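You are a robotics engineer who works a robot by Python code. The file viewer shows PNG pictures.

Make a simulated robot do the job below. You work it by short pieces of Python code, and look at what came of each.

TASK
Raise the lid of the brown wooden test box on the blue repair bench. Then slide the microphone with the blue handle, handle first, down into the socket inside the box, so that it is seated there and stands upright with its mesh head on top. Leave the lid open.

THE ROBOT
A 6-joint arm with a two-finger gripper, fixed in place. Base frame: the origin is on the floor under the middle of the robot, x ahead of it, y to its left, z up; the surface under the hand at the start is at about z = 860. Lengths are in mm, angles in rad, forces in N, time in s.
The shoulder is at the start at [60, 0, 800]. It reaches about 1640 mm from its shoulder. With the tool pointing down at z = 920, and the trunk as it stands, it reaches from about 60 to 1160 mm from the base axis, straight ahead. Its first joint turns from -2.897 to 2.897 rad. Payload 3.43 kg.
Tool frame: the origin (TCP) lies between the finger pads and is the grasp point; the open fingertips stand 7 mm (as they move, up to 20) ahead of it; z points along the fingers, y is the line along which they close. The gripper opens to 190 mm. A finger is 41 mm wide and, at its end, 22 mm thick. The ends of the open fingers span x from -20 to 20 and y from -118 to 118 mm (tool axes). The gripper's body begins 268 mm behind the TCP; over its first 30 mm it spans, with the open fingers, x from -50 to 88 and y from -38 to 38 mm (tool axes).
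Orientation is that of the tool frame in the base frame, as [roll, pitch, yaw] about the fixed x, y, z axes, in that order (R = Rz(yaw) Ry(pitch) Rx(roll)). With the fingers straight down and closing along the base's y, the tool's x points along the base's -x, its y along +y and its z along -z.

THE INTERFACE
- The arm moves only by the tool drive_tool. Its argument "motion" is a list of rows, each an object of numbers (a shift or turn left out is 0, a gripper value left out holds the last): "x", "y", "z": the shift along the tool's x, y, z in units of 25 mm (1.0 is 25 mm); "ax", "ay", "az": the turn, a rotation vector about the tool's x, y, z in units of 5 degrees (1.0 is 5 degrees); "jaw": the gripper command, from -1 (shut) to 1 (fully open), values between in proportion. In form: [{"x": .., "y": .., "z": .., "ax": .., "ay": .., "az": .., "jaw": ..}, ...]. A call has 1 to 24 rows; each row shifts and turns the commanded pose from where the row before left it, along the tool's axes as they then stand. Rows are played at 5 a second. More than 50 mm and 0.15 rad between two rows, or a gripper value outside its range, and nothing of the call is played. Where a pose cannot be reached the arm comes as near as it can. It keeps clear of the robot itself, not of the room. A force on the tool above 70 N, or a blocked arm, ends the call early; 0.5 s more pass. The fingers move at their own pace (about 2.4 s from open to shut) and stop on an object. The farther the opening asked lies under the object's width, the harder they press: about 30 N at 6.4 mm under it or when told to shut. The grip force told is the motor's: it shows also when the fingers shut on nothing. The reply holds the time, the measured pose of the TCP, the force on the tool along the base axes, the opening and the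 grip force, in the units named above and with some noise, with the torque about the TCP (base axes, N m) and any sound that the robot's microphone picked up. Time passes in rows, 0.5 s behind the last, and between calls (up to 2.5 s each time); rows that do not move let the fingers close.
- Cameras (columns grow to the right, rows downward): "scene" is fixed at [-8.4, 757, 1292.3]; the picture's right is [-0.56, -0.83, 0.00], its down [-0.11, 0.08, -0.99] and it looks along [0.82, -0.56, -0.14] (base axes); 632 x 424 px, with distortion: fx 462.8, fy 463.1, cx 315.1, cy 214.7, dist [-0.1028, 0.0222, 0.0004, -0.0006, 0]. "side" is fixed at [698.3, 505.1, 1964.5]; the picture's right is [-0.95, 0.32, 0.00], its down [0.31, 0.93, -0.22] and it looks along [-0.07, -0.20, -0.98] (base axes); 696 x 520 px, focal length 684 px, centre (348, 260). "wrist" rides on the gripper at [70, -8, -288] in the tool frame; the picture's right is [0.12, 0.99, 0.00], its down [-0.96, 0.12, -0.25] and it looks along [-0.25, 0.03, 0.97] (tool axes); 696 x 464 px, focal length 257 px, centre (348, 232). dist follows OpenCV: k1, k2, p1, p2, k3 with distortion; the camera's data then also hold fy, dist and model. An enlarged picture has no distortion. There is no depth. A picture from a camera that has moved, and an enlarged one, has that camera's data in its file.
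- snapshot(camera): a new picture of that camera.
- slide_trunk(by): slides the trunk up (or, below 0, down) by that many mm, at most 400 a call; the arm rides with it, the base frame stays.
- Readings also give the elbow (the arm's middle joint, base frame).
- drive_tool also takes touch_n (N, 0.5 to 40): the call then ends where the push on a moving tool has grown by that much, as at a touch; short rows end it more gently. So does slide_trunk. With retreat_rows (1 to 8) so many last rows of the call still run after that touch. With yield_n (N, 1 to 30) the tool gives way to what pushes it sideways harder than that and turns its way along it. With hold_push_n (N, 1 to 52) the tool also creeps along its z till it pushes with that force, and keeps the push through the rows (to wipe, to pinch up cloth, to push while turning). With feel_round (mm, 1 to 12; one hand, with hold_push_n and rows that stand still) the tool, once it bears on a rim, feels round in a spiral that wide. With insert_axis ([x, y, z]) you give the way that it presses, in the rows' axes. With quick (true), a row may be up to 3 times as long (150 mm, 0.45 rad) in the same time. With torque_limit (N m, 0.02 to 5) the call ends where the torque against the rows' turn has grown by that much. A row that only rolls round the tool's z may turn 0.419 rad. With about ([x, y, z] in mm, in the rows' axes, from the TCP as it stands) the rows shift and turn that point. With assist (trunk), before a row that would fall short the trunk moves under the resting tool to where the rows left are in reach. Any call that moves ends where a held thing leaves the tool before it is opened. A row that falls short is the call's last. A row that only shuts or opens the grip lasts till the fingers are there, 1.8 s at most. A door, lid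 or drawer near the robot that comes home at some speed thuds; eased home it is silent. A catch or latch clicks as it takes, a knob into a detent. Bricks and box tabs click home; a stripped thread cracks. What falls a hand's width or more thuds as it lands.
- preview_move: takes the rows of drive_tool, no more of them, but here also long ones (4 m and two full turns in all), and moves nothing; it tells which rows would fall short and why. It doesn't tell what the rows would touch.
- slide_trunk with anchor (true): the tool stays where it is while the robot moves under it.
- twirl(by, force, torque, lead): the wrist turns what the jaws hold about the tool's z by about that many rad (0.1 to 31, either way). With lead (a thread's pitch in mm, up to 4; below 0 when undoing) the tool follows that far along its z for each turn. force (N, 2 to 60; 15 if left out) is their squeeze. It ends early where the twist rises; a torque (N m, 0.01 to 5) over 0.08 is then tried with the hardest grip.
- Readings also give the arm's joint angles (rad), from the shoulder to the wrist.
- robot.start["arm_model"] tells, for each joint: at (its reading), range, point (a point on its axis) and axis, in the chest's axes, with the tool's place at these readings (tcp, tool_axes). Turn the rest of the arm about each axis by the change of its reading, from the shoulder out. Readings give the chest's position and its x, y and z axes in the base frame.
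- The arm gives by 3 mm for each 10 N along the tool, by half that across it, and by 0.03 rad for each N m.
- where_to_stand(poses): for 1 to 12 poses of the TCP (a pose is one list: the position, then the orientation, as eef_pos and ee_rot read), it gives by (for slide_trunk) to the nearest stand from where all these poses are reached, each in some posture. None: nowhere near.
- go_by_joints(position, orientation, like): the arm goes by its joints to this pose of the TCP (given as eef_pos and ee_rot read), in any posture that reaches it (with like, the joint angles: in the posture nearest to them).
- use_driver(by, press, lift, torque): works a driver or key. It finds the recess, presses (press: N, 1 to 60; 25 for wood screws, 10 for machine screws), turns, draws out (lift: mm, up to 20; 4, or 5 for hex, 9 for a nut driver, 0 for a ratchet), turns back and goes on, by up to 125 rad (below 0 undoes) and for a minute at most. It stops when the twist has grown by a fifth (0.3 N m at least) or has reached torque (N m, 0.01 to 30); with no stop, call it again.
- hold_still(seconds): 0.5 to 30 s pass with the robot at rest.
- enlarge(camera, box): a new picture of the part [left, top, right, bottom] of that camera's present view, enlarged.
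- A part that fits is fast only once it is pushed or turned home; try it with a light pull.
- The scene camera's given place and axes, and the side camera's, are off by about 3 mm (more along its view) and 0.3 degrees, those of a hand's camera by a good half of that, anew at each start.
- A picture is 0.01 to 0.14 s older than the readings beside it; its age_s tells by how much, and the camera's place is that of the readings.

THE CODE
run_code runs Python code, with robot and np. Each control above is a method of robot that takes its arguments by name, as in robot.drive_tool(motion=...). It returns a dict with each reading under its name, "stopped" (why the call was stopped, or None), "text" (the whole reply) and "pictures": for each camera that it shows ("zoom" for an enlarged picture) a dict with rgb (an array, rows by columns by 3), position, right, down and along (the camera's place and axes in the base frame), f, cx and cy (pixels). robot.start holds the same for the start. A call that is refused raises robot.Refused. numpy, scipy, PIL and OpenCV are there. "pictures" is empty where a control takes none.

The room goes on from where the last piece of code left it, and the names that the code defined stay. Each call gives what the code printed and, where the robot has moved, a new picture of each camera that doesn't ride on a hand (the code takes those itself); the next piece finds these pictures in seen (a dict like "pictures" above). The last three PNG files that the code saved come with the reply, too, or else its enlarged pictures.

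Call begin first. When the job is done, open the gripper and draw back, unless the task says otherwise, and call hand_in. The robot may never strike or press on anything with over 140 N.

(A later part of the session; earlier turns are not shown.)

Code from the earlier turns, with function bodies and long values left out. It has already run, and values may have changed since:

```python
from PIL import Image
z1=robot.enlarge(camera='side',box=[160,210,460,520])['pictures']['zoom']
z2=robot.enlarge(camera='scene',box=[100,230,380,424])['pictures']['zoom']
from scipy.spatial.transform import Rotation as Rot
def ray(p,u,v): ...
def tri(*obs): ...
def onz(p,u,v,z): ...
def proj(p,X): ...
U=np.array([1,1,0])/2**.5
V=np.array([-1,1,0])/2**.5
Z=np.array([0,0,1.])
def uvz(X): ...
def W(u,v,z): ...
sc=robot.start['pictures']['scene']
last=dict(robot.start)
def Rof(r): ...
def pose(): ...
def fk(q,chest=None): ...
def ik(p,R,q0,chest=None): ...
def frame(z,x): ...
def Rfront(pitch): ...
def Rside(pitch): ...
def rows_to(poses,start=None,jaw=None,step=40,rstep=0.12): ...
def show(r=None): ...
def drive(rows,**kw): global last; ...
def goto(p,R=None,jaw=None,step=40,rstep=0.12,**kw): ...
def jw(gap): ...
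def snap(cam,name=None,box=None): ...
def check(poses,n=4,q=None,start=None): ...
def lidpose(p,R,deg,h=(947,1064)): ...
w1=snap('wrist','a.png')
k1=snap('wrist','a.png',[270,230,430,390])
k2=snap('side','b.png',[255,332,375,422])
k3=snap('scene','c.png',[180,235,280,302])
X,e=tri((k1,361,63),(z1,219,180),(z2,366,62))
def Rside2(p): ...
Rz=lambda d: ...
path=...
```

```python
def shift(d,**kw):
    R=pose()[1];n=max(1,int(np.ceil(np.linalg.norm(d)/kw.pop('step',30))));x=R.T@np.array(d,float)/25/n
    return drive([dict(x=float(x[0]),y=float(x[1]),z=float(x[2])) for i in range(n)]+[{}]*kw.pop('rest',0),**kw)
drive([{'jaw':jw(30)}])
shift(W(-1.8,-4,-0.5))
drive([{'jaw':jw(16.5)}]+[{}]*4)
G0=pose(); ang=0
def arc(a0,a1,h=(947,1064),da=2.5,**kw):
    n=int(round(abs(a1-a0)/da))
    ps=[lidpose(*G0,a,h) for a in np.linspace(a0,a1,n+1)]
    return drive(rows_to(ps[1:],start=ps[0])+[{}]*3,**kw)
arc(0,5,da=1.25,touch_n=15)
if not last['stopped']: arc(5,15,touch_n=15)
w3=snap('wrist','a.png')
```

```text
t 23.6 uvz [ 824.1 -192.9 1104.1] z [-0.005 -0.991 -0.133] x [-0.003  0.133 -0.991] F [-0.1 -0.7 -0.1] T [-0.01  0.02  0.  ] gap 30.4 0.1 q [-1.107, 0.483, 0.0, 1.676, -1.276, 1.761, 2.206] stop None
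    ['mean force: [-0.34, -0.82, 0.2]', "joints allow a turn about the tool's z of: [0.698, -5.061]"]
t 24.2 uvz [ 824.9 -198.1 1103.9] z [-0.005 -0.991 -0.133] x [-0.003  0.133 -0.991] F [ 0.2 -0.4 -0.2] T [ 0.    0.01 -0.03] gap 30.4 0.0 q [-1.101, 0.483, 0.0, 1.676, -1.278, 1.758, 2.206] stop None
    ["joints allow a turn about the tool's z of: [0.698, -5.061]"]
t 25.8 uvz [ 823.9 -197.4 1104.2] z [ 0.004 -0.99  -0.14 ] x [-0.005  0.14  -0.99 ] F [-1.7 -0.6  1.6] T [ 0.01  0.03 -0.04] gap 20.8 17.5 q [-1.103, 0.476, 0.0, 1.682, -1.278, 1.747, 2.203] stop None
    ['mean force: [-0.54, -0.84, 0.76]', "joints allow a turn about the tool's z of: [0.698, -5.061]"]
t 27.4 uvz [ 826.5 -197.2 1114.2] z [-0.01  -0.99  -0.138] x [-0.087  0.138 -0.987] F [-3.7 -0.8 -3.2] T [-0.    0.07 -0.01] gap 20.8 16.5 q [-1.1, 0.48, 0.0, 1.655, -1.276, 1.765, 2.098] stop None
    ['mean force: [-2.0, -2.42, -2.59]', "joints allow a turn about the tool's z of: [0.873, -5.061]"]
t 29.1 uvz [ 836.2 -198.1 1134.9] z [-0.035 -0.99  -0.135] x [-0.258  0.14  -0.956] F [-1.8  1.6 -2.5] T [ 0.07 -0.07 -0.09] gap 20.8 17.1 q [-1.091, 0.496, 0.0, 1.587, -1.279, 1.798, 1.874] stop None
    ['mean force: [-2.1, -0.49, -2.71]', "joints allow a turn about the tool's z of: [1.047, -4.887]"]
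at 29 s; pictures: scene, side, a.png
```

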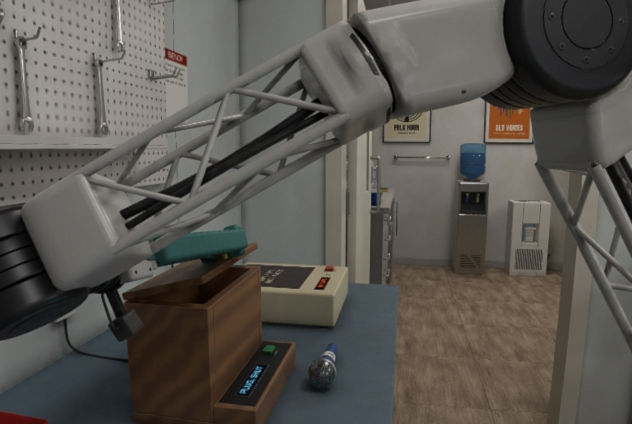

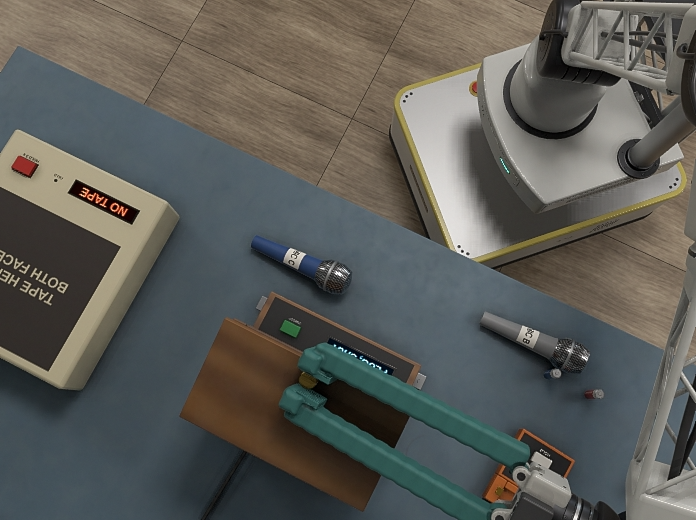

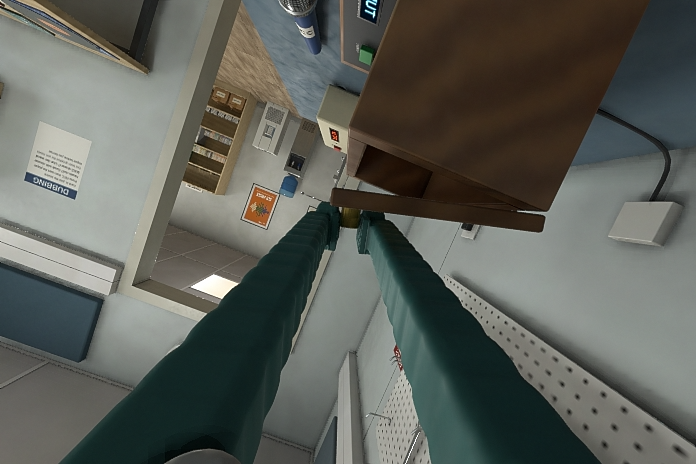

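```python
ang=15
for a1 in [30,45,60,75,85]:
    r=arc(ang,a1,touch_n=10)
    if r['stopped']: break
    ang=a1
    if np.linalg.norm(r['mean force'])>12: break
print(ang)
w3=snap('wrist','a.png')
```

```text
t 31.3 uvz [ 858.2 -198.2 1161.6] z [-0.07  -0.991 -0.118] x [-0.499  0.137 -0.856] F [-7.8 -0.7  1.6] T [-0.01  0.16 -0.03] gap 20.8 16.3 q [-1.079, 0.531, 0.0, 1.482, -1.3, 1.843, 1.539] stop None
    ['mean force: [-4.59, -5.73, 2.23]', "joints allow a turn about the tool's z of: [1.396, -4.538]"]
t 33.4 uvz [ 885.9 -199.1 1181.9] z [-0.099 -0.991 -0.095] x [-0.701  0.137 -0.7  ] F [-4.8  2.4  2.8] T [ 0.01  0.14 -0.07] gap 20.6 16.2 q [-1.066, 0.579, 0.0, 1.37, -1.332, 1.883, 1.211] stop None
    ['mean force: [-4.94, -1.76, 1.51]', "joints allow a turn about the tool's z of: [1.745, -4.189]"]
t 35.6 uvz [ 917.  -199.1 1193.3] z [-0.123 -0.99  -0.072] x [-0.86   0.142 -0.491] F [-3.8  0.   2.6] T [-0.04  0.1  -0.06] gap 20.6 16.0 q [-1.052, 0.637, 0.0, 1.257, -1.37, 1.915, 0.888] stop None
    ['mean force: [-3.17, -2.89, 2.78]', "joints allow a turn about the tool's z of: [2.094, -3.84]"]
t 37.8 uvz [ 952.3 -198.5 1196.3] z [-0.134 -0.99  -0.034] x [-0.958  0.139 -0.252] F [-2.3  0.6  7.7] T [-0.08  0.15 -0.03] gap 20.6 15.8 q [-1.042, 0.703, 0.0, 1.154, -1.421, 1.936, 0.574] stop None
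    ['mean force: [-2.69, -1.24, 7.52]', "joints allow a turn about the tool's z of: [2.443, -3.491]"]
t 39.4 uvz [ 973.8 -198.6 1193. ] z [-0.142 -0.99  -0.01 ] x [-0.986  0.143 -0.082] F [-1.2  1.8  7.4] T [-0.06  0.1  -0.04] gap 20.6 15.7 q [-1.037, 0.749, 0.0, 1.087, -1.452, 1.948, 0.372] stop None
    ['mean force: [-1.19, -0.09, 7.14]', "joints allow a turn about the tool's z of: [2.618, -3.316]"]
85
at 39 s; pictures: scene, side, a.png
```

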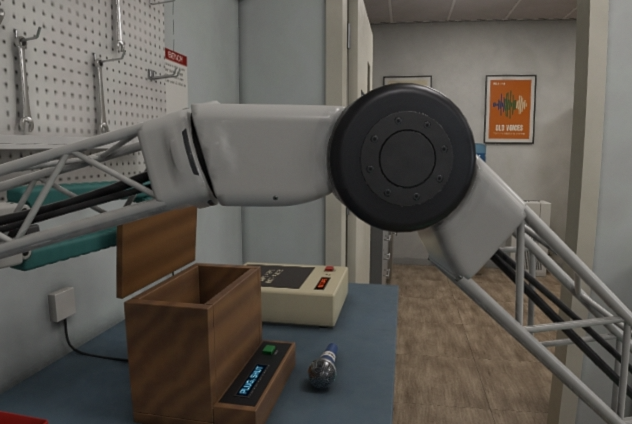

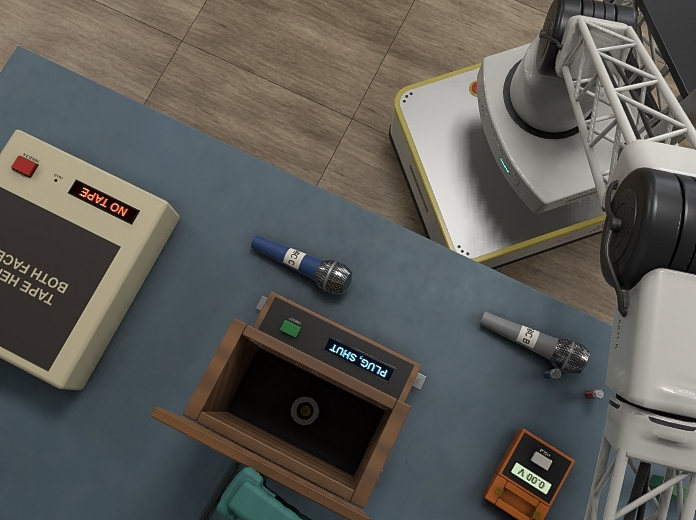

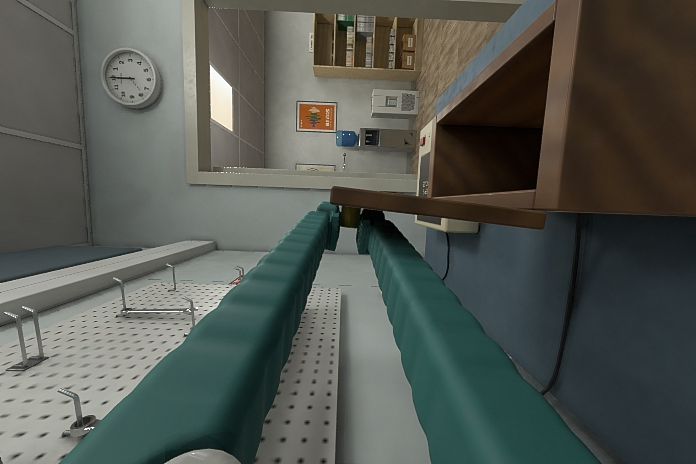

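```python
shift(W(0,0,1.2),rest=3)
for a1 in [92,97,102,107]:
    r=arc(ang,a1,da=1.25,touch_n=5)
    if r['stopped']: break
    ang=a1
    if np.linalg.norm(r['mean force'])>8: break
print(ang)
w3=snap('wrist','a.png')
```

```text
t 40.3 uvz [ 974.1 -199.  1194. ] z [-0.143 -0.99  -0.01 ] x [-0.987  0.143 -0.079] F [-2.5  1.7  2.1] T [-0.05  0.16 -0.06] gap 20.6 15.9 q [-1.035, 0.749, 0.0, 1.084, -1.452, 1.948, 0.367] stop None
    ['mean force: [-3.33, -0.57, 2.33]', "joints allow a turn about the tool's z of: [2.618, -3.316]"]
t 42.3 uvz [ 990.4 -199.4 1191.2] z [-0.147 -0.989  0.011] x [-0.988  0.147  0.039] F [-2.2  2.2  3.2] T [-0.04  0.13 -0.05] gap 20.6 15.2 q [-1.031, 0.782, 0.0, 1.045, -1.477, 1.953, 0.234] stop None
    ['mean force: [-3.38, 0.34, 2.66]', "joints allow a turn about the tool's z of: [2.618, -3.142]"]
t 43.5 uvz [ 996.2 -199.4 1188.4] z [-0.143 -0.99   0.011] x [-0.987  0.143  0.074] F [ 2.3 -0.8  1.5] T [-0.01 -0.01 -0.01] gap 20.6 15.4 q [-1.031, 0.787, 0.0, 1.038, -1.48, 1.951, 0.195] stop stopped in row 3: the force on the tool changed by as much as was asked; the commanded pose now lies on the row's line, as far along as the tool got
    ["joints allow a turn about the tool's z of: [2.793, -3.142]", "stopped in row 3: the force on the tool changed by as much as was asked; the commanded pose now lies on the row's line, as far along as the tool got"]
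92
at 43 s; pictures: scene, side, a.png
```

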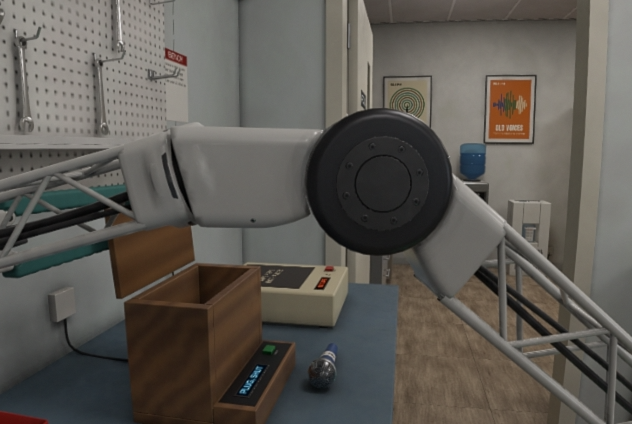

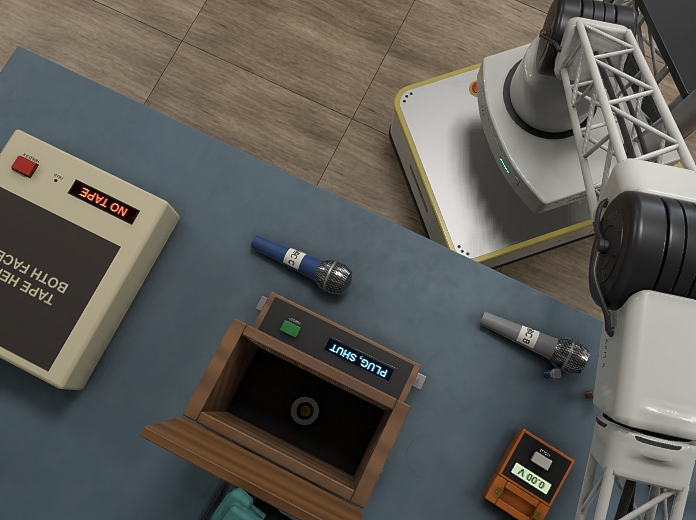

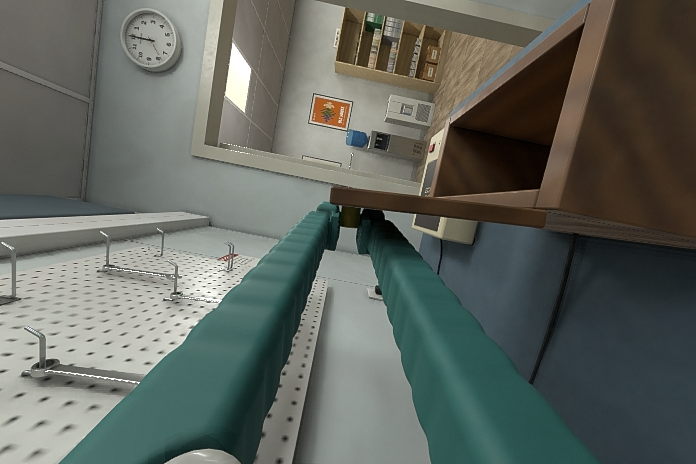

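```python
ang=94.3
for i in range(6):
    r=arc(ang,ang+2,da=1,touch_n=9)
    if r['stopped']: break
    ang+=2
    if uvz(r['mean force'])[0]<-6: break
print(ang)
w3=snap('wrist','a.png')
```

```text
t 44.6 uvz [ 997.5 -198.8 1187.3] z [-0.144 -0.99   0.015] x [-0.983  0.144  0.112] F [0.5 1.1 5.2] T [-0.08  0.03 -0.04] gap 20.0 15.6 q [-1.03, 0.791, 0.0, 1.033, -1.484, 1.95, 0.155] stop None
    ['mean force: [-0.74, 0.93, 4.93]', "joints allow a turn about the tool's z of: [2.793, -3.142]"]
t 45.9 uvz [1002.2 -199.6 1184.8] z [-0.143 -0.989  0.021] x [-0.978  0.145  0.148] F [0.5 0.1 3.3] T [-0.01  0.03 -0.06] gap 20.0 15.9 q [-1.03, 0.799, 0.0, 1.026, -1.489, 1.95, 0.117] stop None
    ['mean force: [-1.2, -0.02, 3.5]', "joints allow a turn about the tool's z of: [2.793, -2.967]"]
t 47.0 uvz [1004.5 -200.1 1182.8] z [-0.142 -0.99   0.023] x [-0.973  0.144  0.18 ] F [-0.   0.6  5. ] T [-0.13  0.09  0.  ] gap 20.0 15.6 q [-1.028, 0.806, 0.0, 1.018, -1.494, 1.95, 0.082] stop None
    ['mean force: [-0.42, 0.69, 4.84]', "joints allow a turn about the tool's z of: [2.793, -2.967]"]
t 48.2 uvz [1005.8 -199.3 1182.6] z [-0.143 -0.989  0.029] x [-0.967  0.146  0.209] F [-6.9  1.3  7.6] T [ 0.05 -0.06 -0.02] gap 20.0 15.5 q [-1.028, 0.812, 0.0, 1.012, -1.497, 1.951, 0.049] stop None
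    ['mean force: [-4.46, -4.0, 7.47]', "joints allow a turn about the tool's z of: [2.967, -2.967]"]
t 49.5 uvz [1009.2 -201.  1181.5] z [-0.139 -0.99   0.031] x [-0.961  0.142  0.238] F [-1.5 -3.2  0.1] T [-0.04 -0.08  0.1 ] gap 19.8 14.0 q [-1.026, 0.813, 0.0, 1.012, -1.501, 1.948, 0.021] stop stopped in row 4: the force on the tool changed by as much as was asked; the commanded pose now lies on the row's line, as far along as the tool got
    ['mean force: [-7.59, -12.93, 10.91]', "joints allow a turn about the tool's z of: [2.967, -2.967]", "stopped in row 4: the force on the tool changed by as much as was asked; the commanded pose now lies on the row's line, as far along as the tool got"]
102.3
at 49 s; pictures: scene, side, a.png
```

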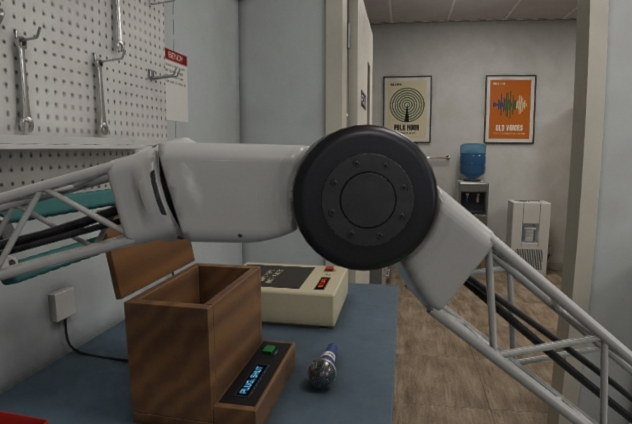

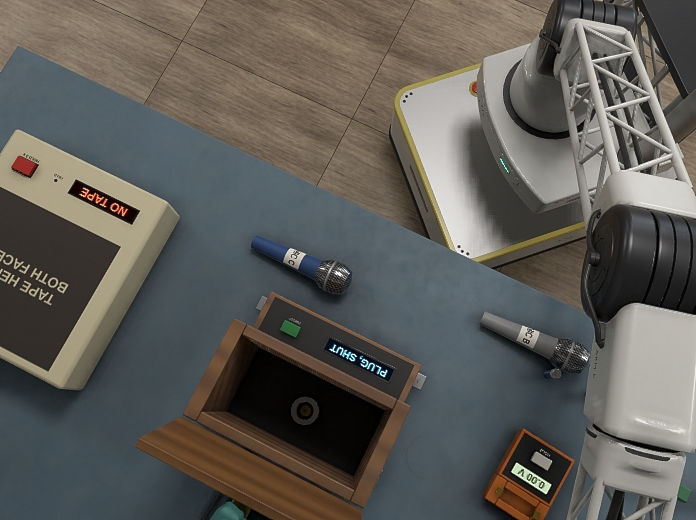

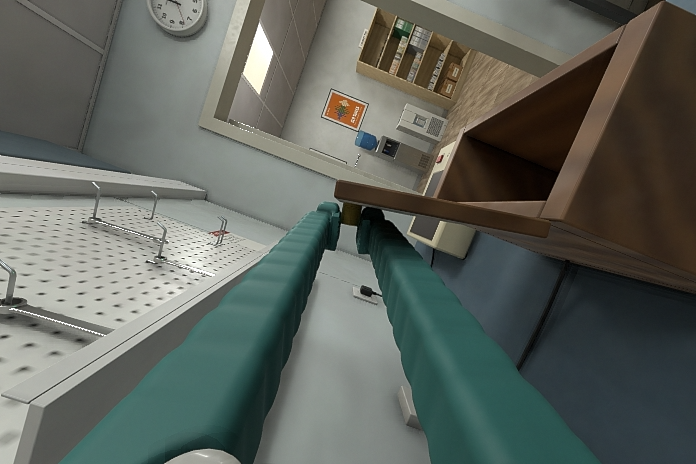

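```python
print('shelf',uvz(onz(w3,40,405,1295)),uvz(onz(w3,268,247,1295)))
drive([{'jaw':jw(42)}]+[{}]*2)
p0,R0=pose()
shift(W(5,0,-1),touch_n=8)
shift(-R0[:,2]*60,touch_n=8,step=10)
w3=snap('wrist','a.png')
s3=snap('side','b.png',[150,300,450,520])
```

```text
shelf [1116.537  -17.493 1295.   ] [1099.187 -359.469 1295.   ]
t 50.8 uvz [1009.3 -199.9 1180.9] z [-0.141 -0.99   0.03 ] x [-0.961  0.144  0.238] F [ 0.4  0.1 -0.9] T [-0.   -0.03  0.  ] gap 41.9 0.0 q [-1.026, 0.813, 0.0, 1.011, -1.501, 1.95, 0.019] stop None
    ['mean force: [0.45, -0.7, 0.08]', "joints allow a turn about the tool's z of: [2.967, -2.967]"]
t 51.6 uvz [1012.6 -201.  1179. ] z [-0.141 -0.99   0.03 ] x [-0.961  0.144  0.238] F [-0.2  0.5  0. ] T [-0.06  0.01 -0.03] gap 41.9 0.1 q [-1.025, 0.824, 0.0, 0.995, -1.504, 1.948, 0.014] stop None
    ["joints allow a turn about the tool's z of: [2.967, -2.967]"]
t 55.1 uvz [1021.1 -144.9 1178.3] z [-0.141 -0.99   0.03 ] x [-0.961  0.144  0.238] F [-1.1 -0.2 -0.1] T [0.04 0.02 0.  ] gap 41.9 0.1 q [-1.075, 0.867, 0.0, 0.906, -1.511, 2.0, -0.033] stop None
    ["joints allow a turn about the tool's z of: [2.967, -2.967]"]
at 55 s; pictures: scene, side, a.png, b.png
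```

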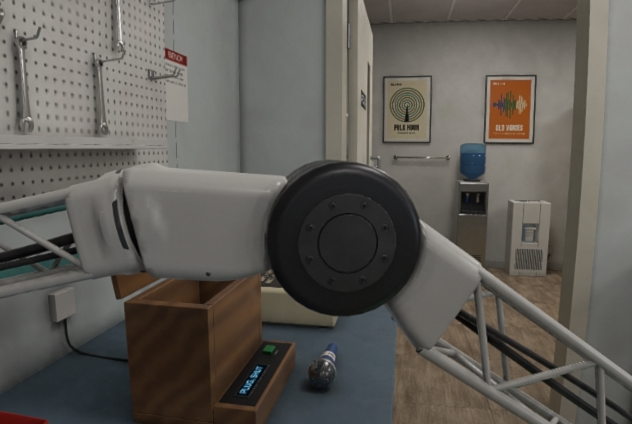

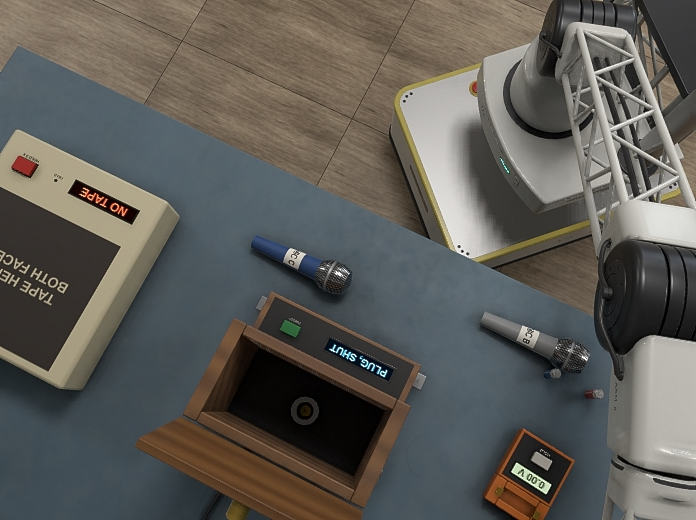

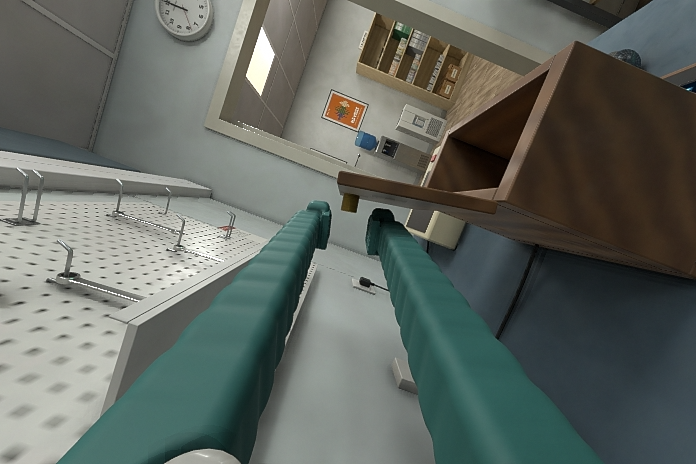

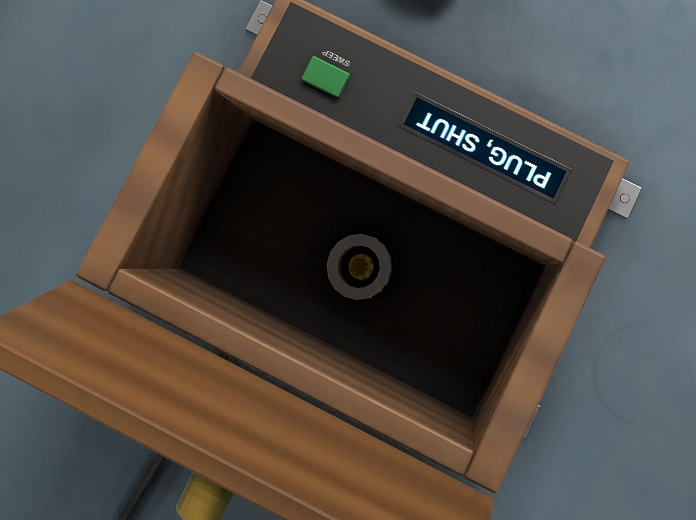

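```python
p0,R0=pose()
Ryaw=lambda d: Rot.from_rotvec(Z*np.radians(d)).as_matrix()
R1=Ryaw(5)@R0
print(uvz(R1[:,2]))
path=[(W(1021,-150,1280),R1),(W(900,-170,1290),frame(-V-0.3*Z,-U)),(W(880,-197,1290),Rfront(90))]
check(path,n=3)
drive(rows_to(path[:1],step=12),touch_n=8)
if not last['stopped']:
    drive(rows_to(path[1:],jaw=jw(110)))
w4=snap('wrist','a.png')
```

```text
[-0.054 -0.998  0.03 ]
[-1.08  0.83  0.    0.91 -1.53  1.97 -0.07] 0.0 elbow [ 576.  118. 1239.] wrist [1068.  266. 1200.]
[-1.08  0.81  0.    0.9  -1.55  1.95 -0.11] 0.0 elbow [ 564.  116. 1255.] wrist [1056.  265. 1234.]
[-1.08  0.78  0.    0.89 -1.57  1.92 -0.15] 0.0 elbow [ 551.  113. 1269.] wrist [1043.  264. 1268.]
[-1.09  0.69  0.    0.97 -1.45  1.91 -0.04] 0.0 elbow [ 508.  103. 1315.] wrist [ 999.  257. 1316.]
[-1.09  0.6   0.    1.05 -1.35  1.88  0.06] 0.0 elbow [ 461.   89. 1358.] wrist [ 951.  244. 1363.]
[-1.09  0.5   0.    1.13 -1.25  1.84  0.16] 0.0 elbow [ 409.   73. 1396.] wrist [ 900.  227. 1409.]
[-0.99  0.5   0.    0.84 -0.88  1.88 -0.05] 0.0 elbow [ 416.   35. 1398.] wrist [ 893.  134. 1563.]
[-0.82  0.54  0.    0.54 -0.48  2.01 -0.19] 6.2 elbow [ 448.  -29. 1382.] wrist [ 878.  -15. 1664.]
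[-0.6   0.51  0.    0.54 -0.    2.01 -0.18] 29.7 elbow [ 423. -112. 1394.] wrist [ 838. -189. 1690.]
t 59.6 uvz [1021.7 -147.1 1282.7] z [-0.059 -0.998  0.03 ] x [-0.969  0.065  0.24 ] F [-0.  -0.8  0.7] T [0.01 0.   0.03] gap 41.9 0.1 q [-1.084, 0.789, 0.0, 0.864, -1.573, 1.932, -0.164] stop None
    ["joints allow a turn about the tool's z of: [3.142, -2.793]"]
t 62.4 uvz [ 887.8 -188.2 1285.6] z [ 0.012 -0.439 -0.898] x [-1.    -0.008 -0.009] F [ 0.6 -0.3 -0.2] T [-0.01  0.01  0.03] gap 109.6 0.0 q [-0.829, 0.545, 0.0, 0.55, -0.504, 2.004, -0.19] stop None
    ['out of reach, approached as far as the arm can: row 12 (row 12: joint 5 at its end (1 is at the shoulder); short by 3.0 mm and 0.105 rad)', "joints allow a turn about the tool's z of: [3.142, -2.793]"]
at 62 s; pictures: scene, side, a.png
```

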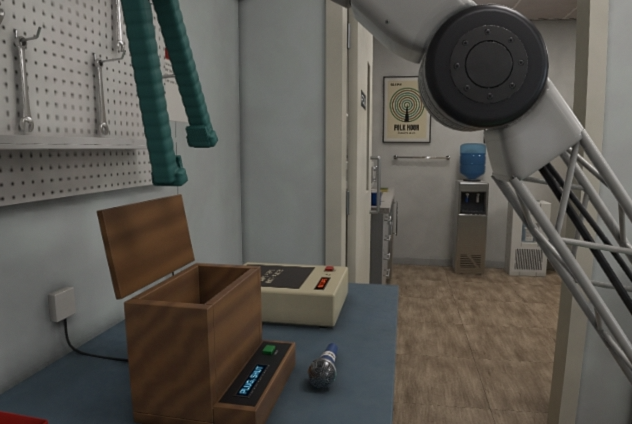

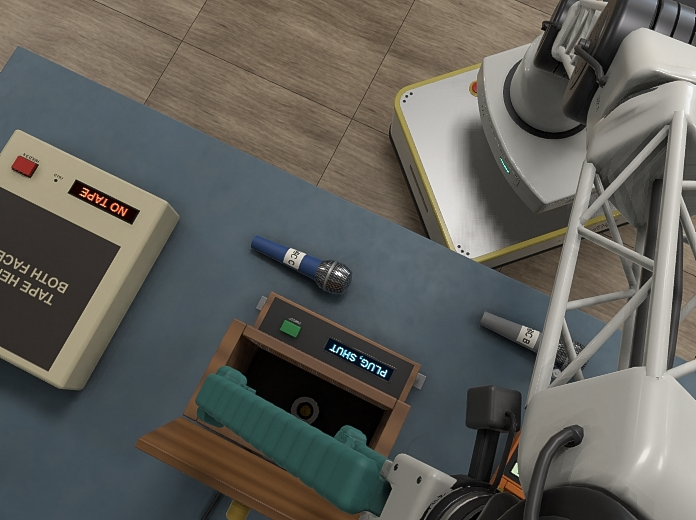

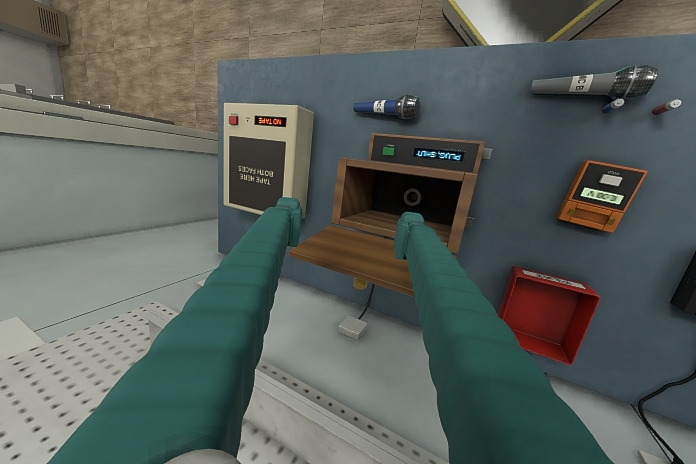

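```python
def bright(p,name,g=0.55):
    Image.fromarray((255*(p['rgb']/255.)**g).astype(np.uint8)).save(name)
s1=snap('wrist',None,[340,150,480,244]);bright(s1,'a.png')
m1=snap('wrist',None,[335,70,445,144])
path=[(W(850,-197,1215),Rfront(80))]
check(path,n=2)
drive(rows_to(path))
goto(*path[0])
s2=snap('wrist',None);bright(s2,'b.png')
```

```text
[-0.71  0.41  0.    0.81 -0.23  1.81 -0.14] 0.0 elbow [ 368.  -66. 1430.] wrist [ 830.  -99. 1653.]
[-0.58  0.31  0.    1.02  0.04  1.63 -0.2 ] 0.0 elbow [ 301.  -97. 1458.] wrist [ 778. -197. 1624.]
t 63.8 uvz [ 847.  -197.6 1215. ] z [ 0.17   0.002 -0.985] x [-0.985  0.005 -0.17 ] F [0.  0.  0.3] T [0.01 0.03 0.01] gap 109.6 0.0 q [-0.578, 0.312, 0.0, 1.023, 0.037, 1.639, -0.197] stop None
    ["joints allow a turn about the tool's z of: [3.142, -2.793]"]
t 64.3 uvz [ 850.9 -196.4 1214.9] z [ 0.17   0.001 -0.985] x [-0.985 -0.001 -0.17 ] F [ 0.2  0.8 -0.5] T [0.01 0.04 0.02] gap 109.6 0.1 q [-0.579, 0.319, 0.0, 1.012, 0.037, 1.642, -0.204] stop None
    ["joints allow a turn about the tool's z of: [3.142, -2.793]"]
at 64 s; pictures: scene, side, a.png, b.png
```

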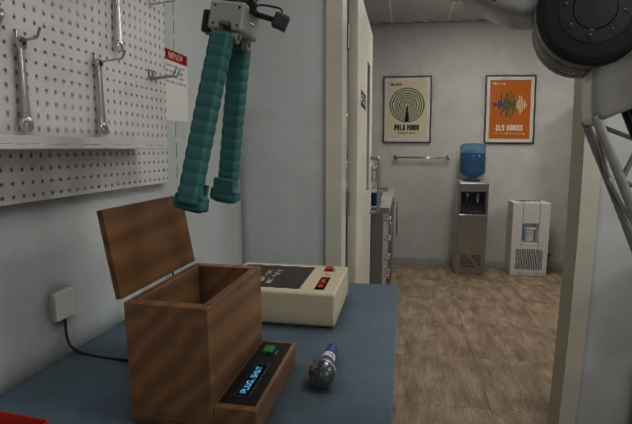

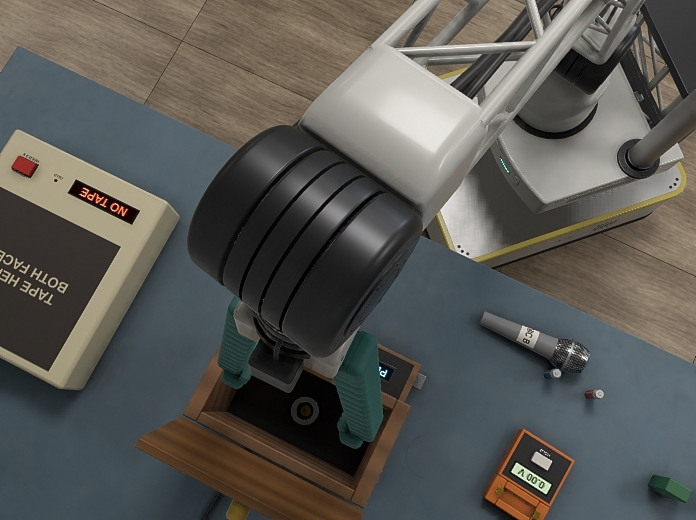

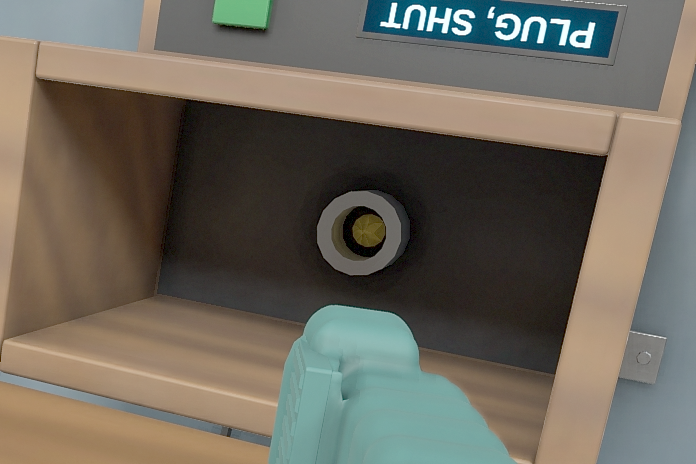

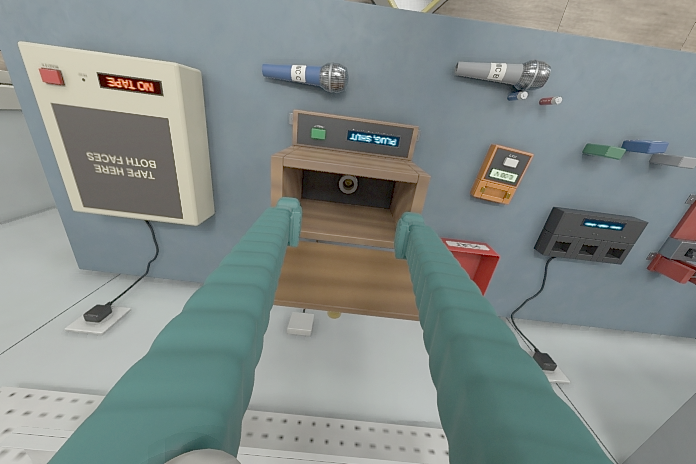

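```python
s2=snap('wrist',None,[280,135,420,229]);bright(s2,'a.png')
m2=snap('wrist',None,[250,40,360,114]);bright(m2,'b.png',.8)
s4=snap('side',None,[247,367,363,454]);bright(s4,'c.png')
```

```text
at 64 s; pictures: a.png, b.png, c.png
```

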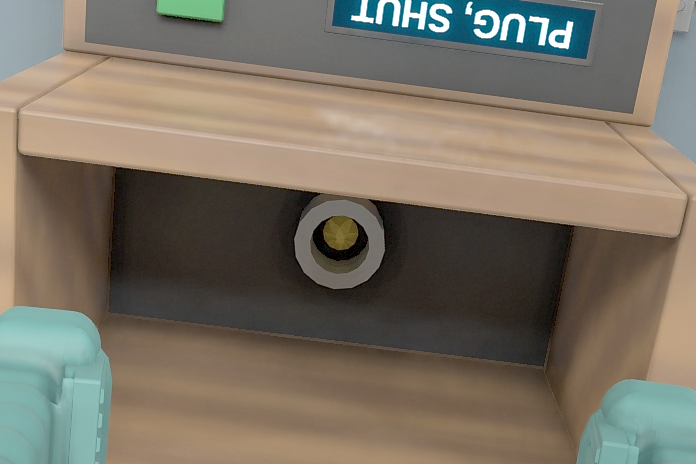

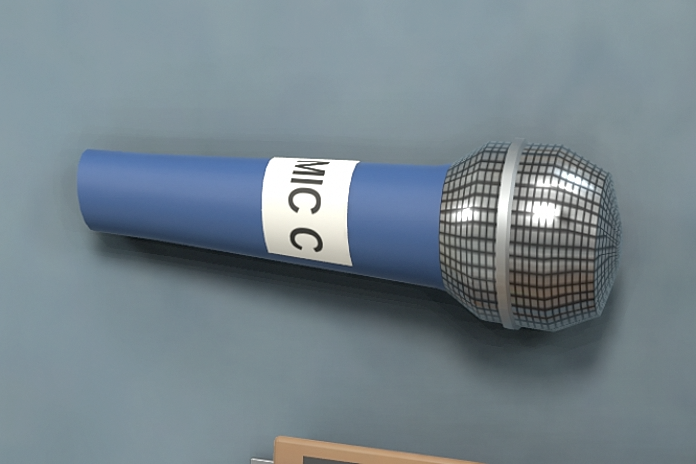

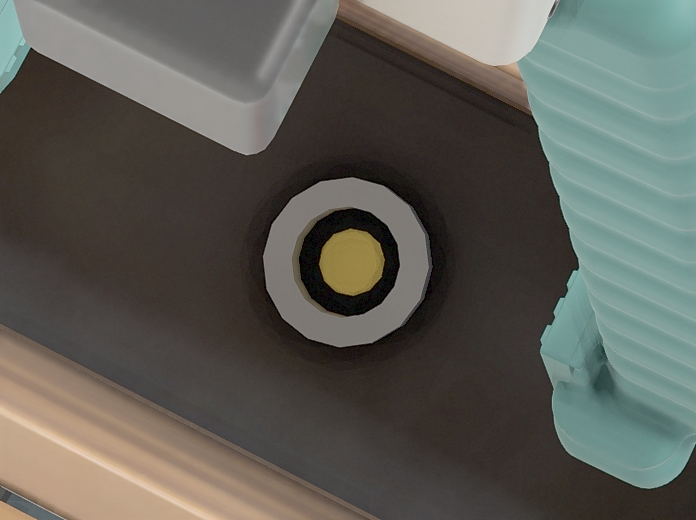

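```python
bright(m1,'a.png',.8)
```

```text
at 64 s; pictures: a.png
```

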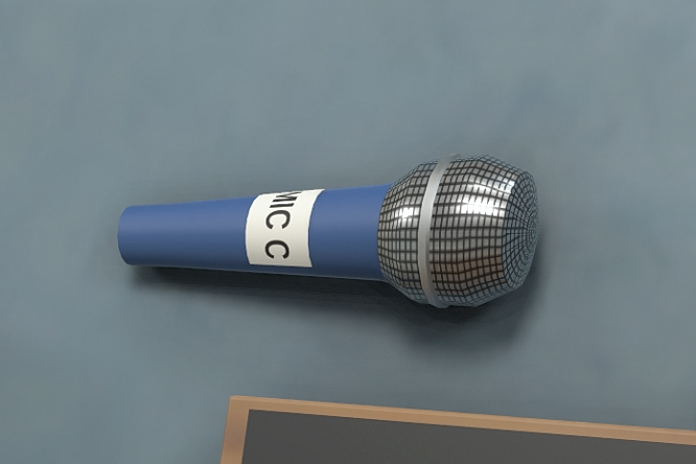

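```python
def T(name,*o):
    X,e=tri(*o);print(name,uvz(X).round(1),e);return X
rim=T('rim',(s1,359,233),(s2,339.5,244.5));T('rim3',(s1,359,233),(s2,339.5,244.5),(s4,346,262))
T('brass',(s1,369,230.5),(s2,340.5,232.5));T('brass3',(s1,369,230.5),(s2,340.5,232.5),(s4,352,262))
T('floor back far',(s1,157,294),(s2,108,312))
T('top front far inner',(s1,37,78),(s2,18,153))
T('top front near inner',(s1,607,155),(s2,681,237))
for p_,w in [(s1,(85,54)),(s2,(90,58)),(s4,(168,107))]:
    d=(rim-p_['position'])@p_['along'];print('outer, inner',w[0]*d/p_['f'],w[1]*d/p_['f'])
for zz in (930,): print(uvz(onz(s4,346,262,rim[2])))
head=T('ring centre',(m1,440,230),(m2,517,234))
top=T('pole',(m1,531,229),(m2,618,247))
tail=T('tail',(m1,128,235),(m2,91,190))
d=(head-m2['position'])@m2['along'];print('ring dia',192*d/m2['f'],'neck',124*d/m2['f'])
d=(tail-m2['position'])@m2['along'];print('tail dia',81*d/m2['f'])
print(np.linalg.norm(top-tail),np.linalg.norm(head-tail))
print(uvz(onz(m2,517,234,886)),uvz(onz(m2,91,190,872)),uvz(onz(m1,440,230,886)),uvz(onz(m1,128,235,872)))
```

```text
rim [ 873.3 -199.   907.3] [0.2, 0.2]
rim3 [ 876.7 -198.7  896.7] [3.4, 1.0, 4.2]
brass [ 873.4 -199.   883.2] [0.3, 0.3]
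brass3 [ 876.7 -198.7  872.4] [3.4, 1.1, 4.2]
floor back far [ 927.5 -308.6  881.4] [0.4, 0.4]
top front far inner [ 818.2 -309.3 1063.3] [0.1, 0.1]
top front near inner [ 818.1  -88.9 1067.5] [0.6, 0.6]
outer, inner 42.252559231727815 26.84280233545061
outer, inner 41.588472356823836 26.801459963286476
outer, inner 42.51355076388664 27.077082926999232
[ 879.664 -195.47   907.287]
ring centre [ 667.5 -256.9  900.8] [1.1, 1.1]
pole [ 665.8 -224.7  894.8] [0.1, 0.1]
tail [ 668.8 -396.4  880.9] [0.6, 0.6]
ring dia 60.343224308990344 neck 38.97166569955627
tail dia 26.175351267310436
172.29708313328382 140.9507636744182
[ 664.905 -257.676  886.   ] [ 667.331 -398.93   872.   ] [ 665.124 -261.646  886.   ] [ 667.289 -401.122  872.   ]
at 64 s; pictures: none, as the robot has not moved
```

```python
path=[(W(720,-210,1200),Rside(80)),(W(665,-230,1060),Rside(35)),(W(665,-235,950),Rside(25))]
check(path+[(W(666,-258,891),Rside(25))],n=2)
drive(rows_to(path,jaw=jw(66)))
goto(*path[-1])
m3=snap('wrist','a.png',[260,170,440,320])
m4=snap('side','b.png',[235,205,415,340])
```

```text
[-0.59  0.29  0.    1.07 -0.04  1.73 -0.98] 0.0 elbow [ 284.  -89. 1465.] wrist [ 765. -182. 1621.]
[-0.64  0.2   0.    1.22 -0.17  1.7  -1.74] 0.0 elbow [ 225.  -68. 1485.] wrist [ 720. -138. 1609.]
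[-0.85  0.13  0.    1.57 -0.57  1.5  -1.45] 0.0 elbow [ 179.  -33. 1496.] wrist [ 692.    3. 1480.]
[-1.03  0.16  0.    1.88 -0.93  1.48 -1.05] 0.0 elbow [ 201.   -4. 1490.] wrist [ 665.  110. 1298.]
[-1.05  0.22  0.    1.98 -1.    1.46 -0.9 ] 0.0 elbow [ 240.   11. 1479.] wrist [ 665.  127. 1213.]
[-1.07  0.3   0.    2.07 -1.07  1.45 -0.74] 0.0 elbow [ 290.   31. 1460.] wrist [ 665.  141. 1125.]
[-1.05  0.33  0.    2.1  -1.09  1.41 -0.69] 0.0 elbow [ 309.   31. 1453.] wrist [ 666.  130. 1096.]
[-1.04  0.36  0.    2.13 -1.11  1.37 -0.64] 0.0 elbow [ 328.   31. 1445.] wrist [ 666.  118. 1066.]
t 69.6 uvz [ 668.  -233.8  947.8] z [ 0.011 -0.909 -0.416] x [-0.006 -0.416  0.909] F [ 0.3 -0.3  0. ] T [ 0.01 -0.01 -0.02] gap 65.9 0.0 q [-1.077, 0.309, 0.0, 2.073, -1.079, 1.442, -0.719] stop None
    ["joints allow a turn about the tool's z of: [3.665, -2.269]"]
t 70.2 uvz [ 664.  -236.2  950.7] z [-0.01  -0.902 -0.432] x [ 0.004 -0.432  0.902] F [ 0.  0. -1.] T [ 0.    0.03 -0.02] gap 65.9 0.1 q [-1.066, 0.304, 0.0, 2.058, -1.056, 1.447, -0.754] stop None
    ["joints allow a turn about the tool's z of: [3.665, -2.269]"]
at 70 s; pictures: scene, side, a.png, b.png
```

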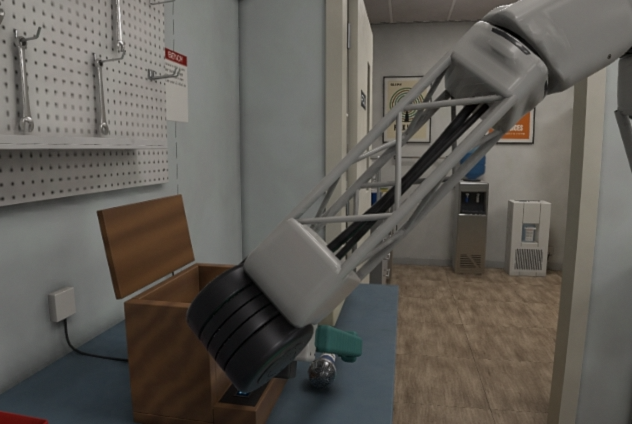

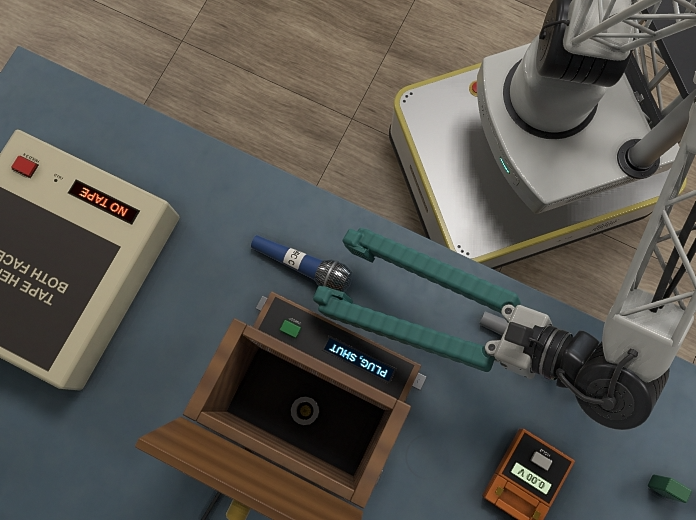

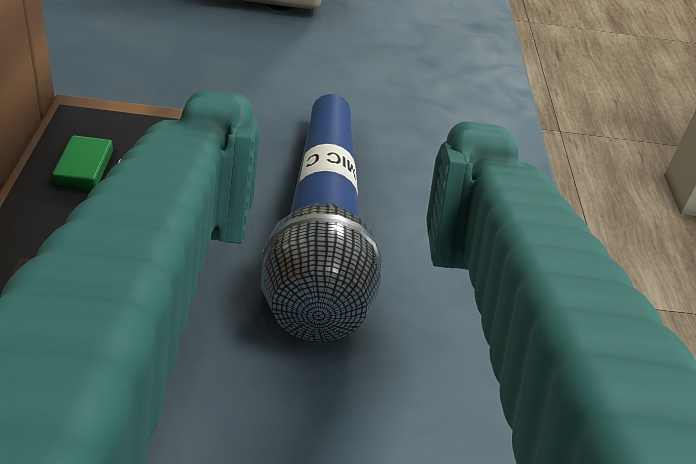

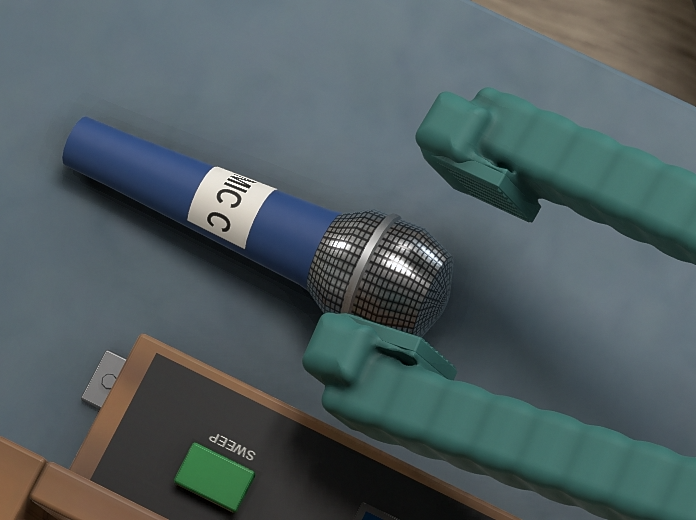

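```python
T('pole',(m1,531,229),(m2,618,247),(m3,319,315))
T('pole side',(m3,319,315),(m4,447,297))
T('tail',(m1,128,235),(m2,91,190),(m3,332,111))
T('tail side',(m3,332,111),(m4,75,142))
T('ring',(m1,440,230),(m2,517,234),(m3,322,263))
T('ring side',(m3,322,263),(m4,372,268))
T('console corner',(m3,57,96),(m2,275,437) ) if 0 else None
print('side on z',uvz(onz(m4,372,268,886)),uvz(onz(m4,75,142,871)),uvz(onz(m4,141,334,910)))
p0,R0=pose()
print('TCP in side',proj(m4,p0),'pads',proj(m4,p0+33*R0[:,1]),proj(m4,p0-33*R0[:,1]))
print('TCP in wrist',proj(m3,p0),'pads',proj(m3,p0+33*R0[:,1]),proj(m3,p0-33*R0[:,1]))
drive([{'jaw':jw(62)}]+[{}]*2)
drive(rows_to([(W(665.5,-254,925),Rside(25))],step=10)+[{}]*3,touch_n=5)
m5=snap('wrist','a.png',[260,170,440,320])
m6=snap('side','b.png',[235,205,415,340])
```

```text
pole [ 665.6 -225.1  889.9] [1.1, 0.6, 1.4]
pole side [ 668.  -222.4  891.9] [1.0, 1.0]
tail [ 667.9 -399.8  872. ] [1.3, 1.0, 1.1]
tail side [ 672.4 -396.5  872.7] [3.6, 3.6]
ring [ 665.9 -259.1  886.5] [2.3, 1.8, 1.8]
ring side [ 669.2 -256.3  887.4] [1.8, 1.8]
side on z [ 670.874 -256.171  886.   ] [ 675.79  -396.342  871.   ] [ 740.987 -325.239  910.   ]
TCP in side [421.014 242.612] pads [458.749 169.607] [382.832 316.481]
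TCP in wrist [344.507 183.601] pads [432.383 193.801] [256.039 173.333]
t 71.2 uvz [ 664.  -236.   950.7] z [-0.01  -0.902 -0.431] x [ 0.004 -0.431  0.902] F [-0.6 -1.1 -0.4] T [-0.01 -0.01  0.01] gap 62.0 0.1 q [-1.066, 0.304, 0.0, 2.058, -1.056, 1.447, -0.754] stop None
    ['mean force: [0.08, -0.07, -0.1]', "joints allow a turn about the tool's z of: [3.665, -2.269]"]
t 73.2 uvz [ 663.9 -254.6  926.5] z [ 0.    -0.906 -0.423] x [-0.002 -0.423  0.906] F [-0.1  0.2 -0.8] T [ 0.01  0.   -0.01] gap 62.0 0.1 q [-1.044, 0.321, 0.0, 2.1, -1.094, 1.403, -0.702] stop None
    ['mean force: [0.21, -0.55, 0.12]', "joints allow a turn about the tool's z of: [3.665, -2.269]"]
at 73 s; pictures: scene, side, a.png, b.png
```

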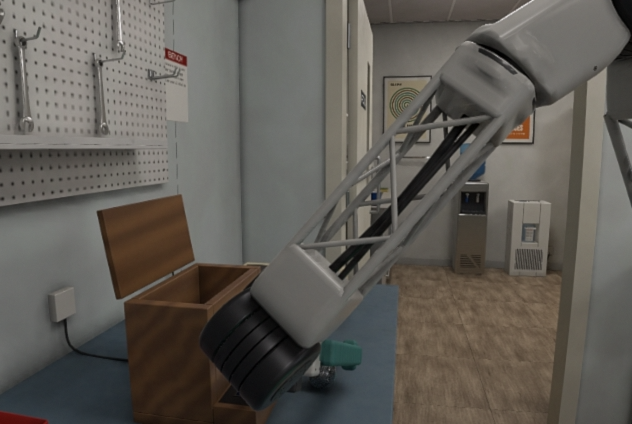

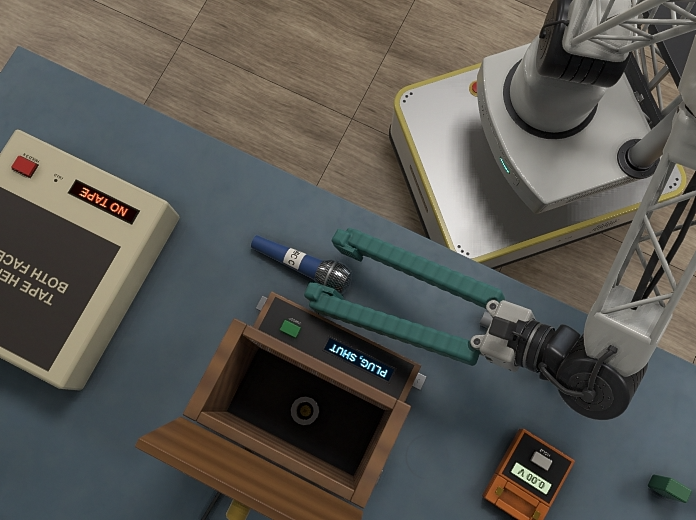

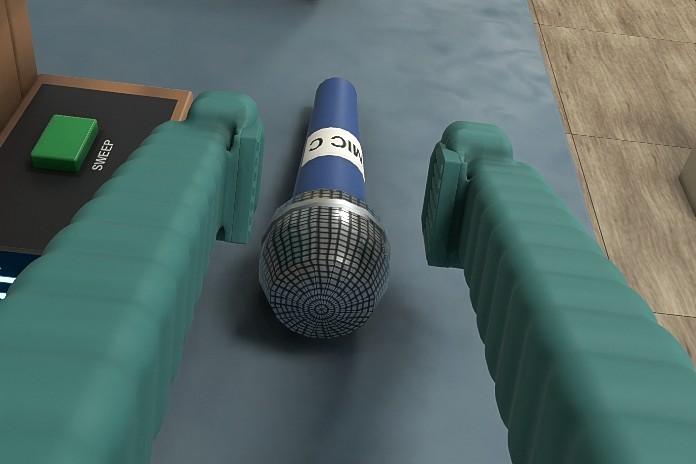

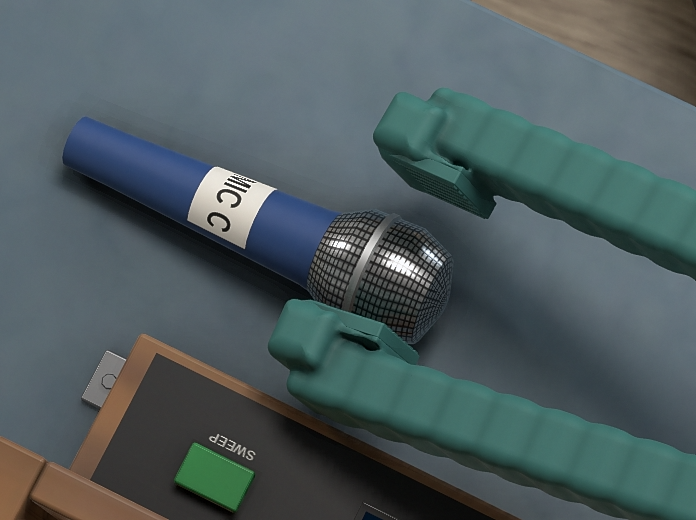

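```python
Rg=Ryaw(1.3)@Rside(25);print(uvz(Rg[:,2]))
drive(rows_to([(W(663.8,-256,905),Rg)],step=4)+[{}]*3,touch_n=3)
m5=snap('wrist','a.png',[260,170,440,320])
m6=snap('side','b.png',[235,205,415,340])
```

```text
[ 0.021 -0.906 -0.423]
t 75.5 uvz [ 666.9 -256.3  903.4] z [ 0.021 -0.907 -0.421] x [ 0.009 -0.421  0.907] F [ 0.8 -0.5  0.4] T [ 0.    0.   -0.01] gap 62.0 0.0 q [-1.044, 0.339, 0.0, 2.135, -1.121, 1.37, -0.661] stop None
    ['mean force: [-0.19, -0.3, 0.05]', "joints allow a turn about the tool's z of: [3.665, -2.269]"]
at 75 s; pictures: scene, side, a.png, b.png
```

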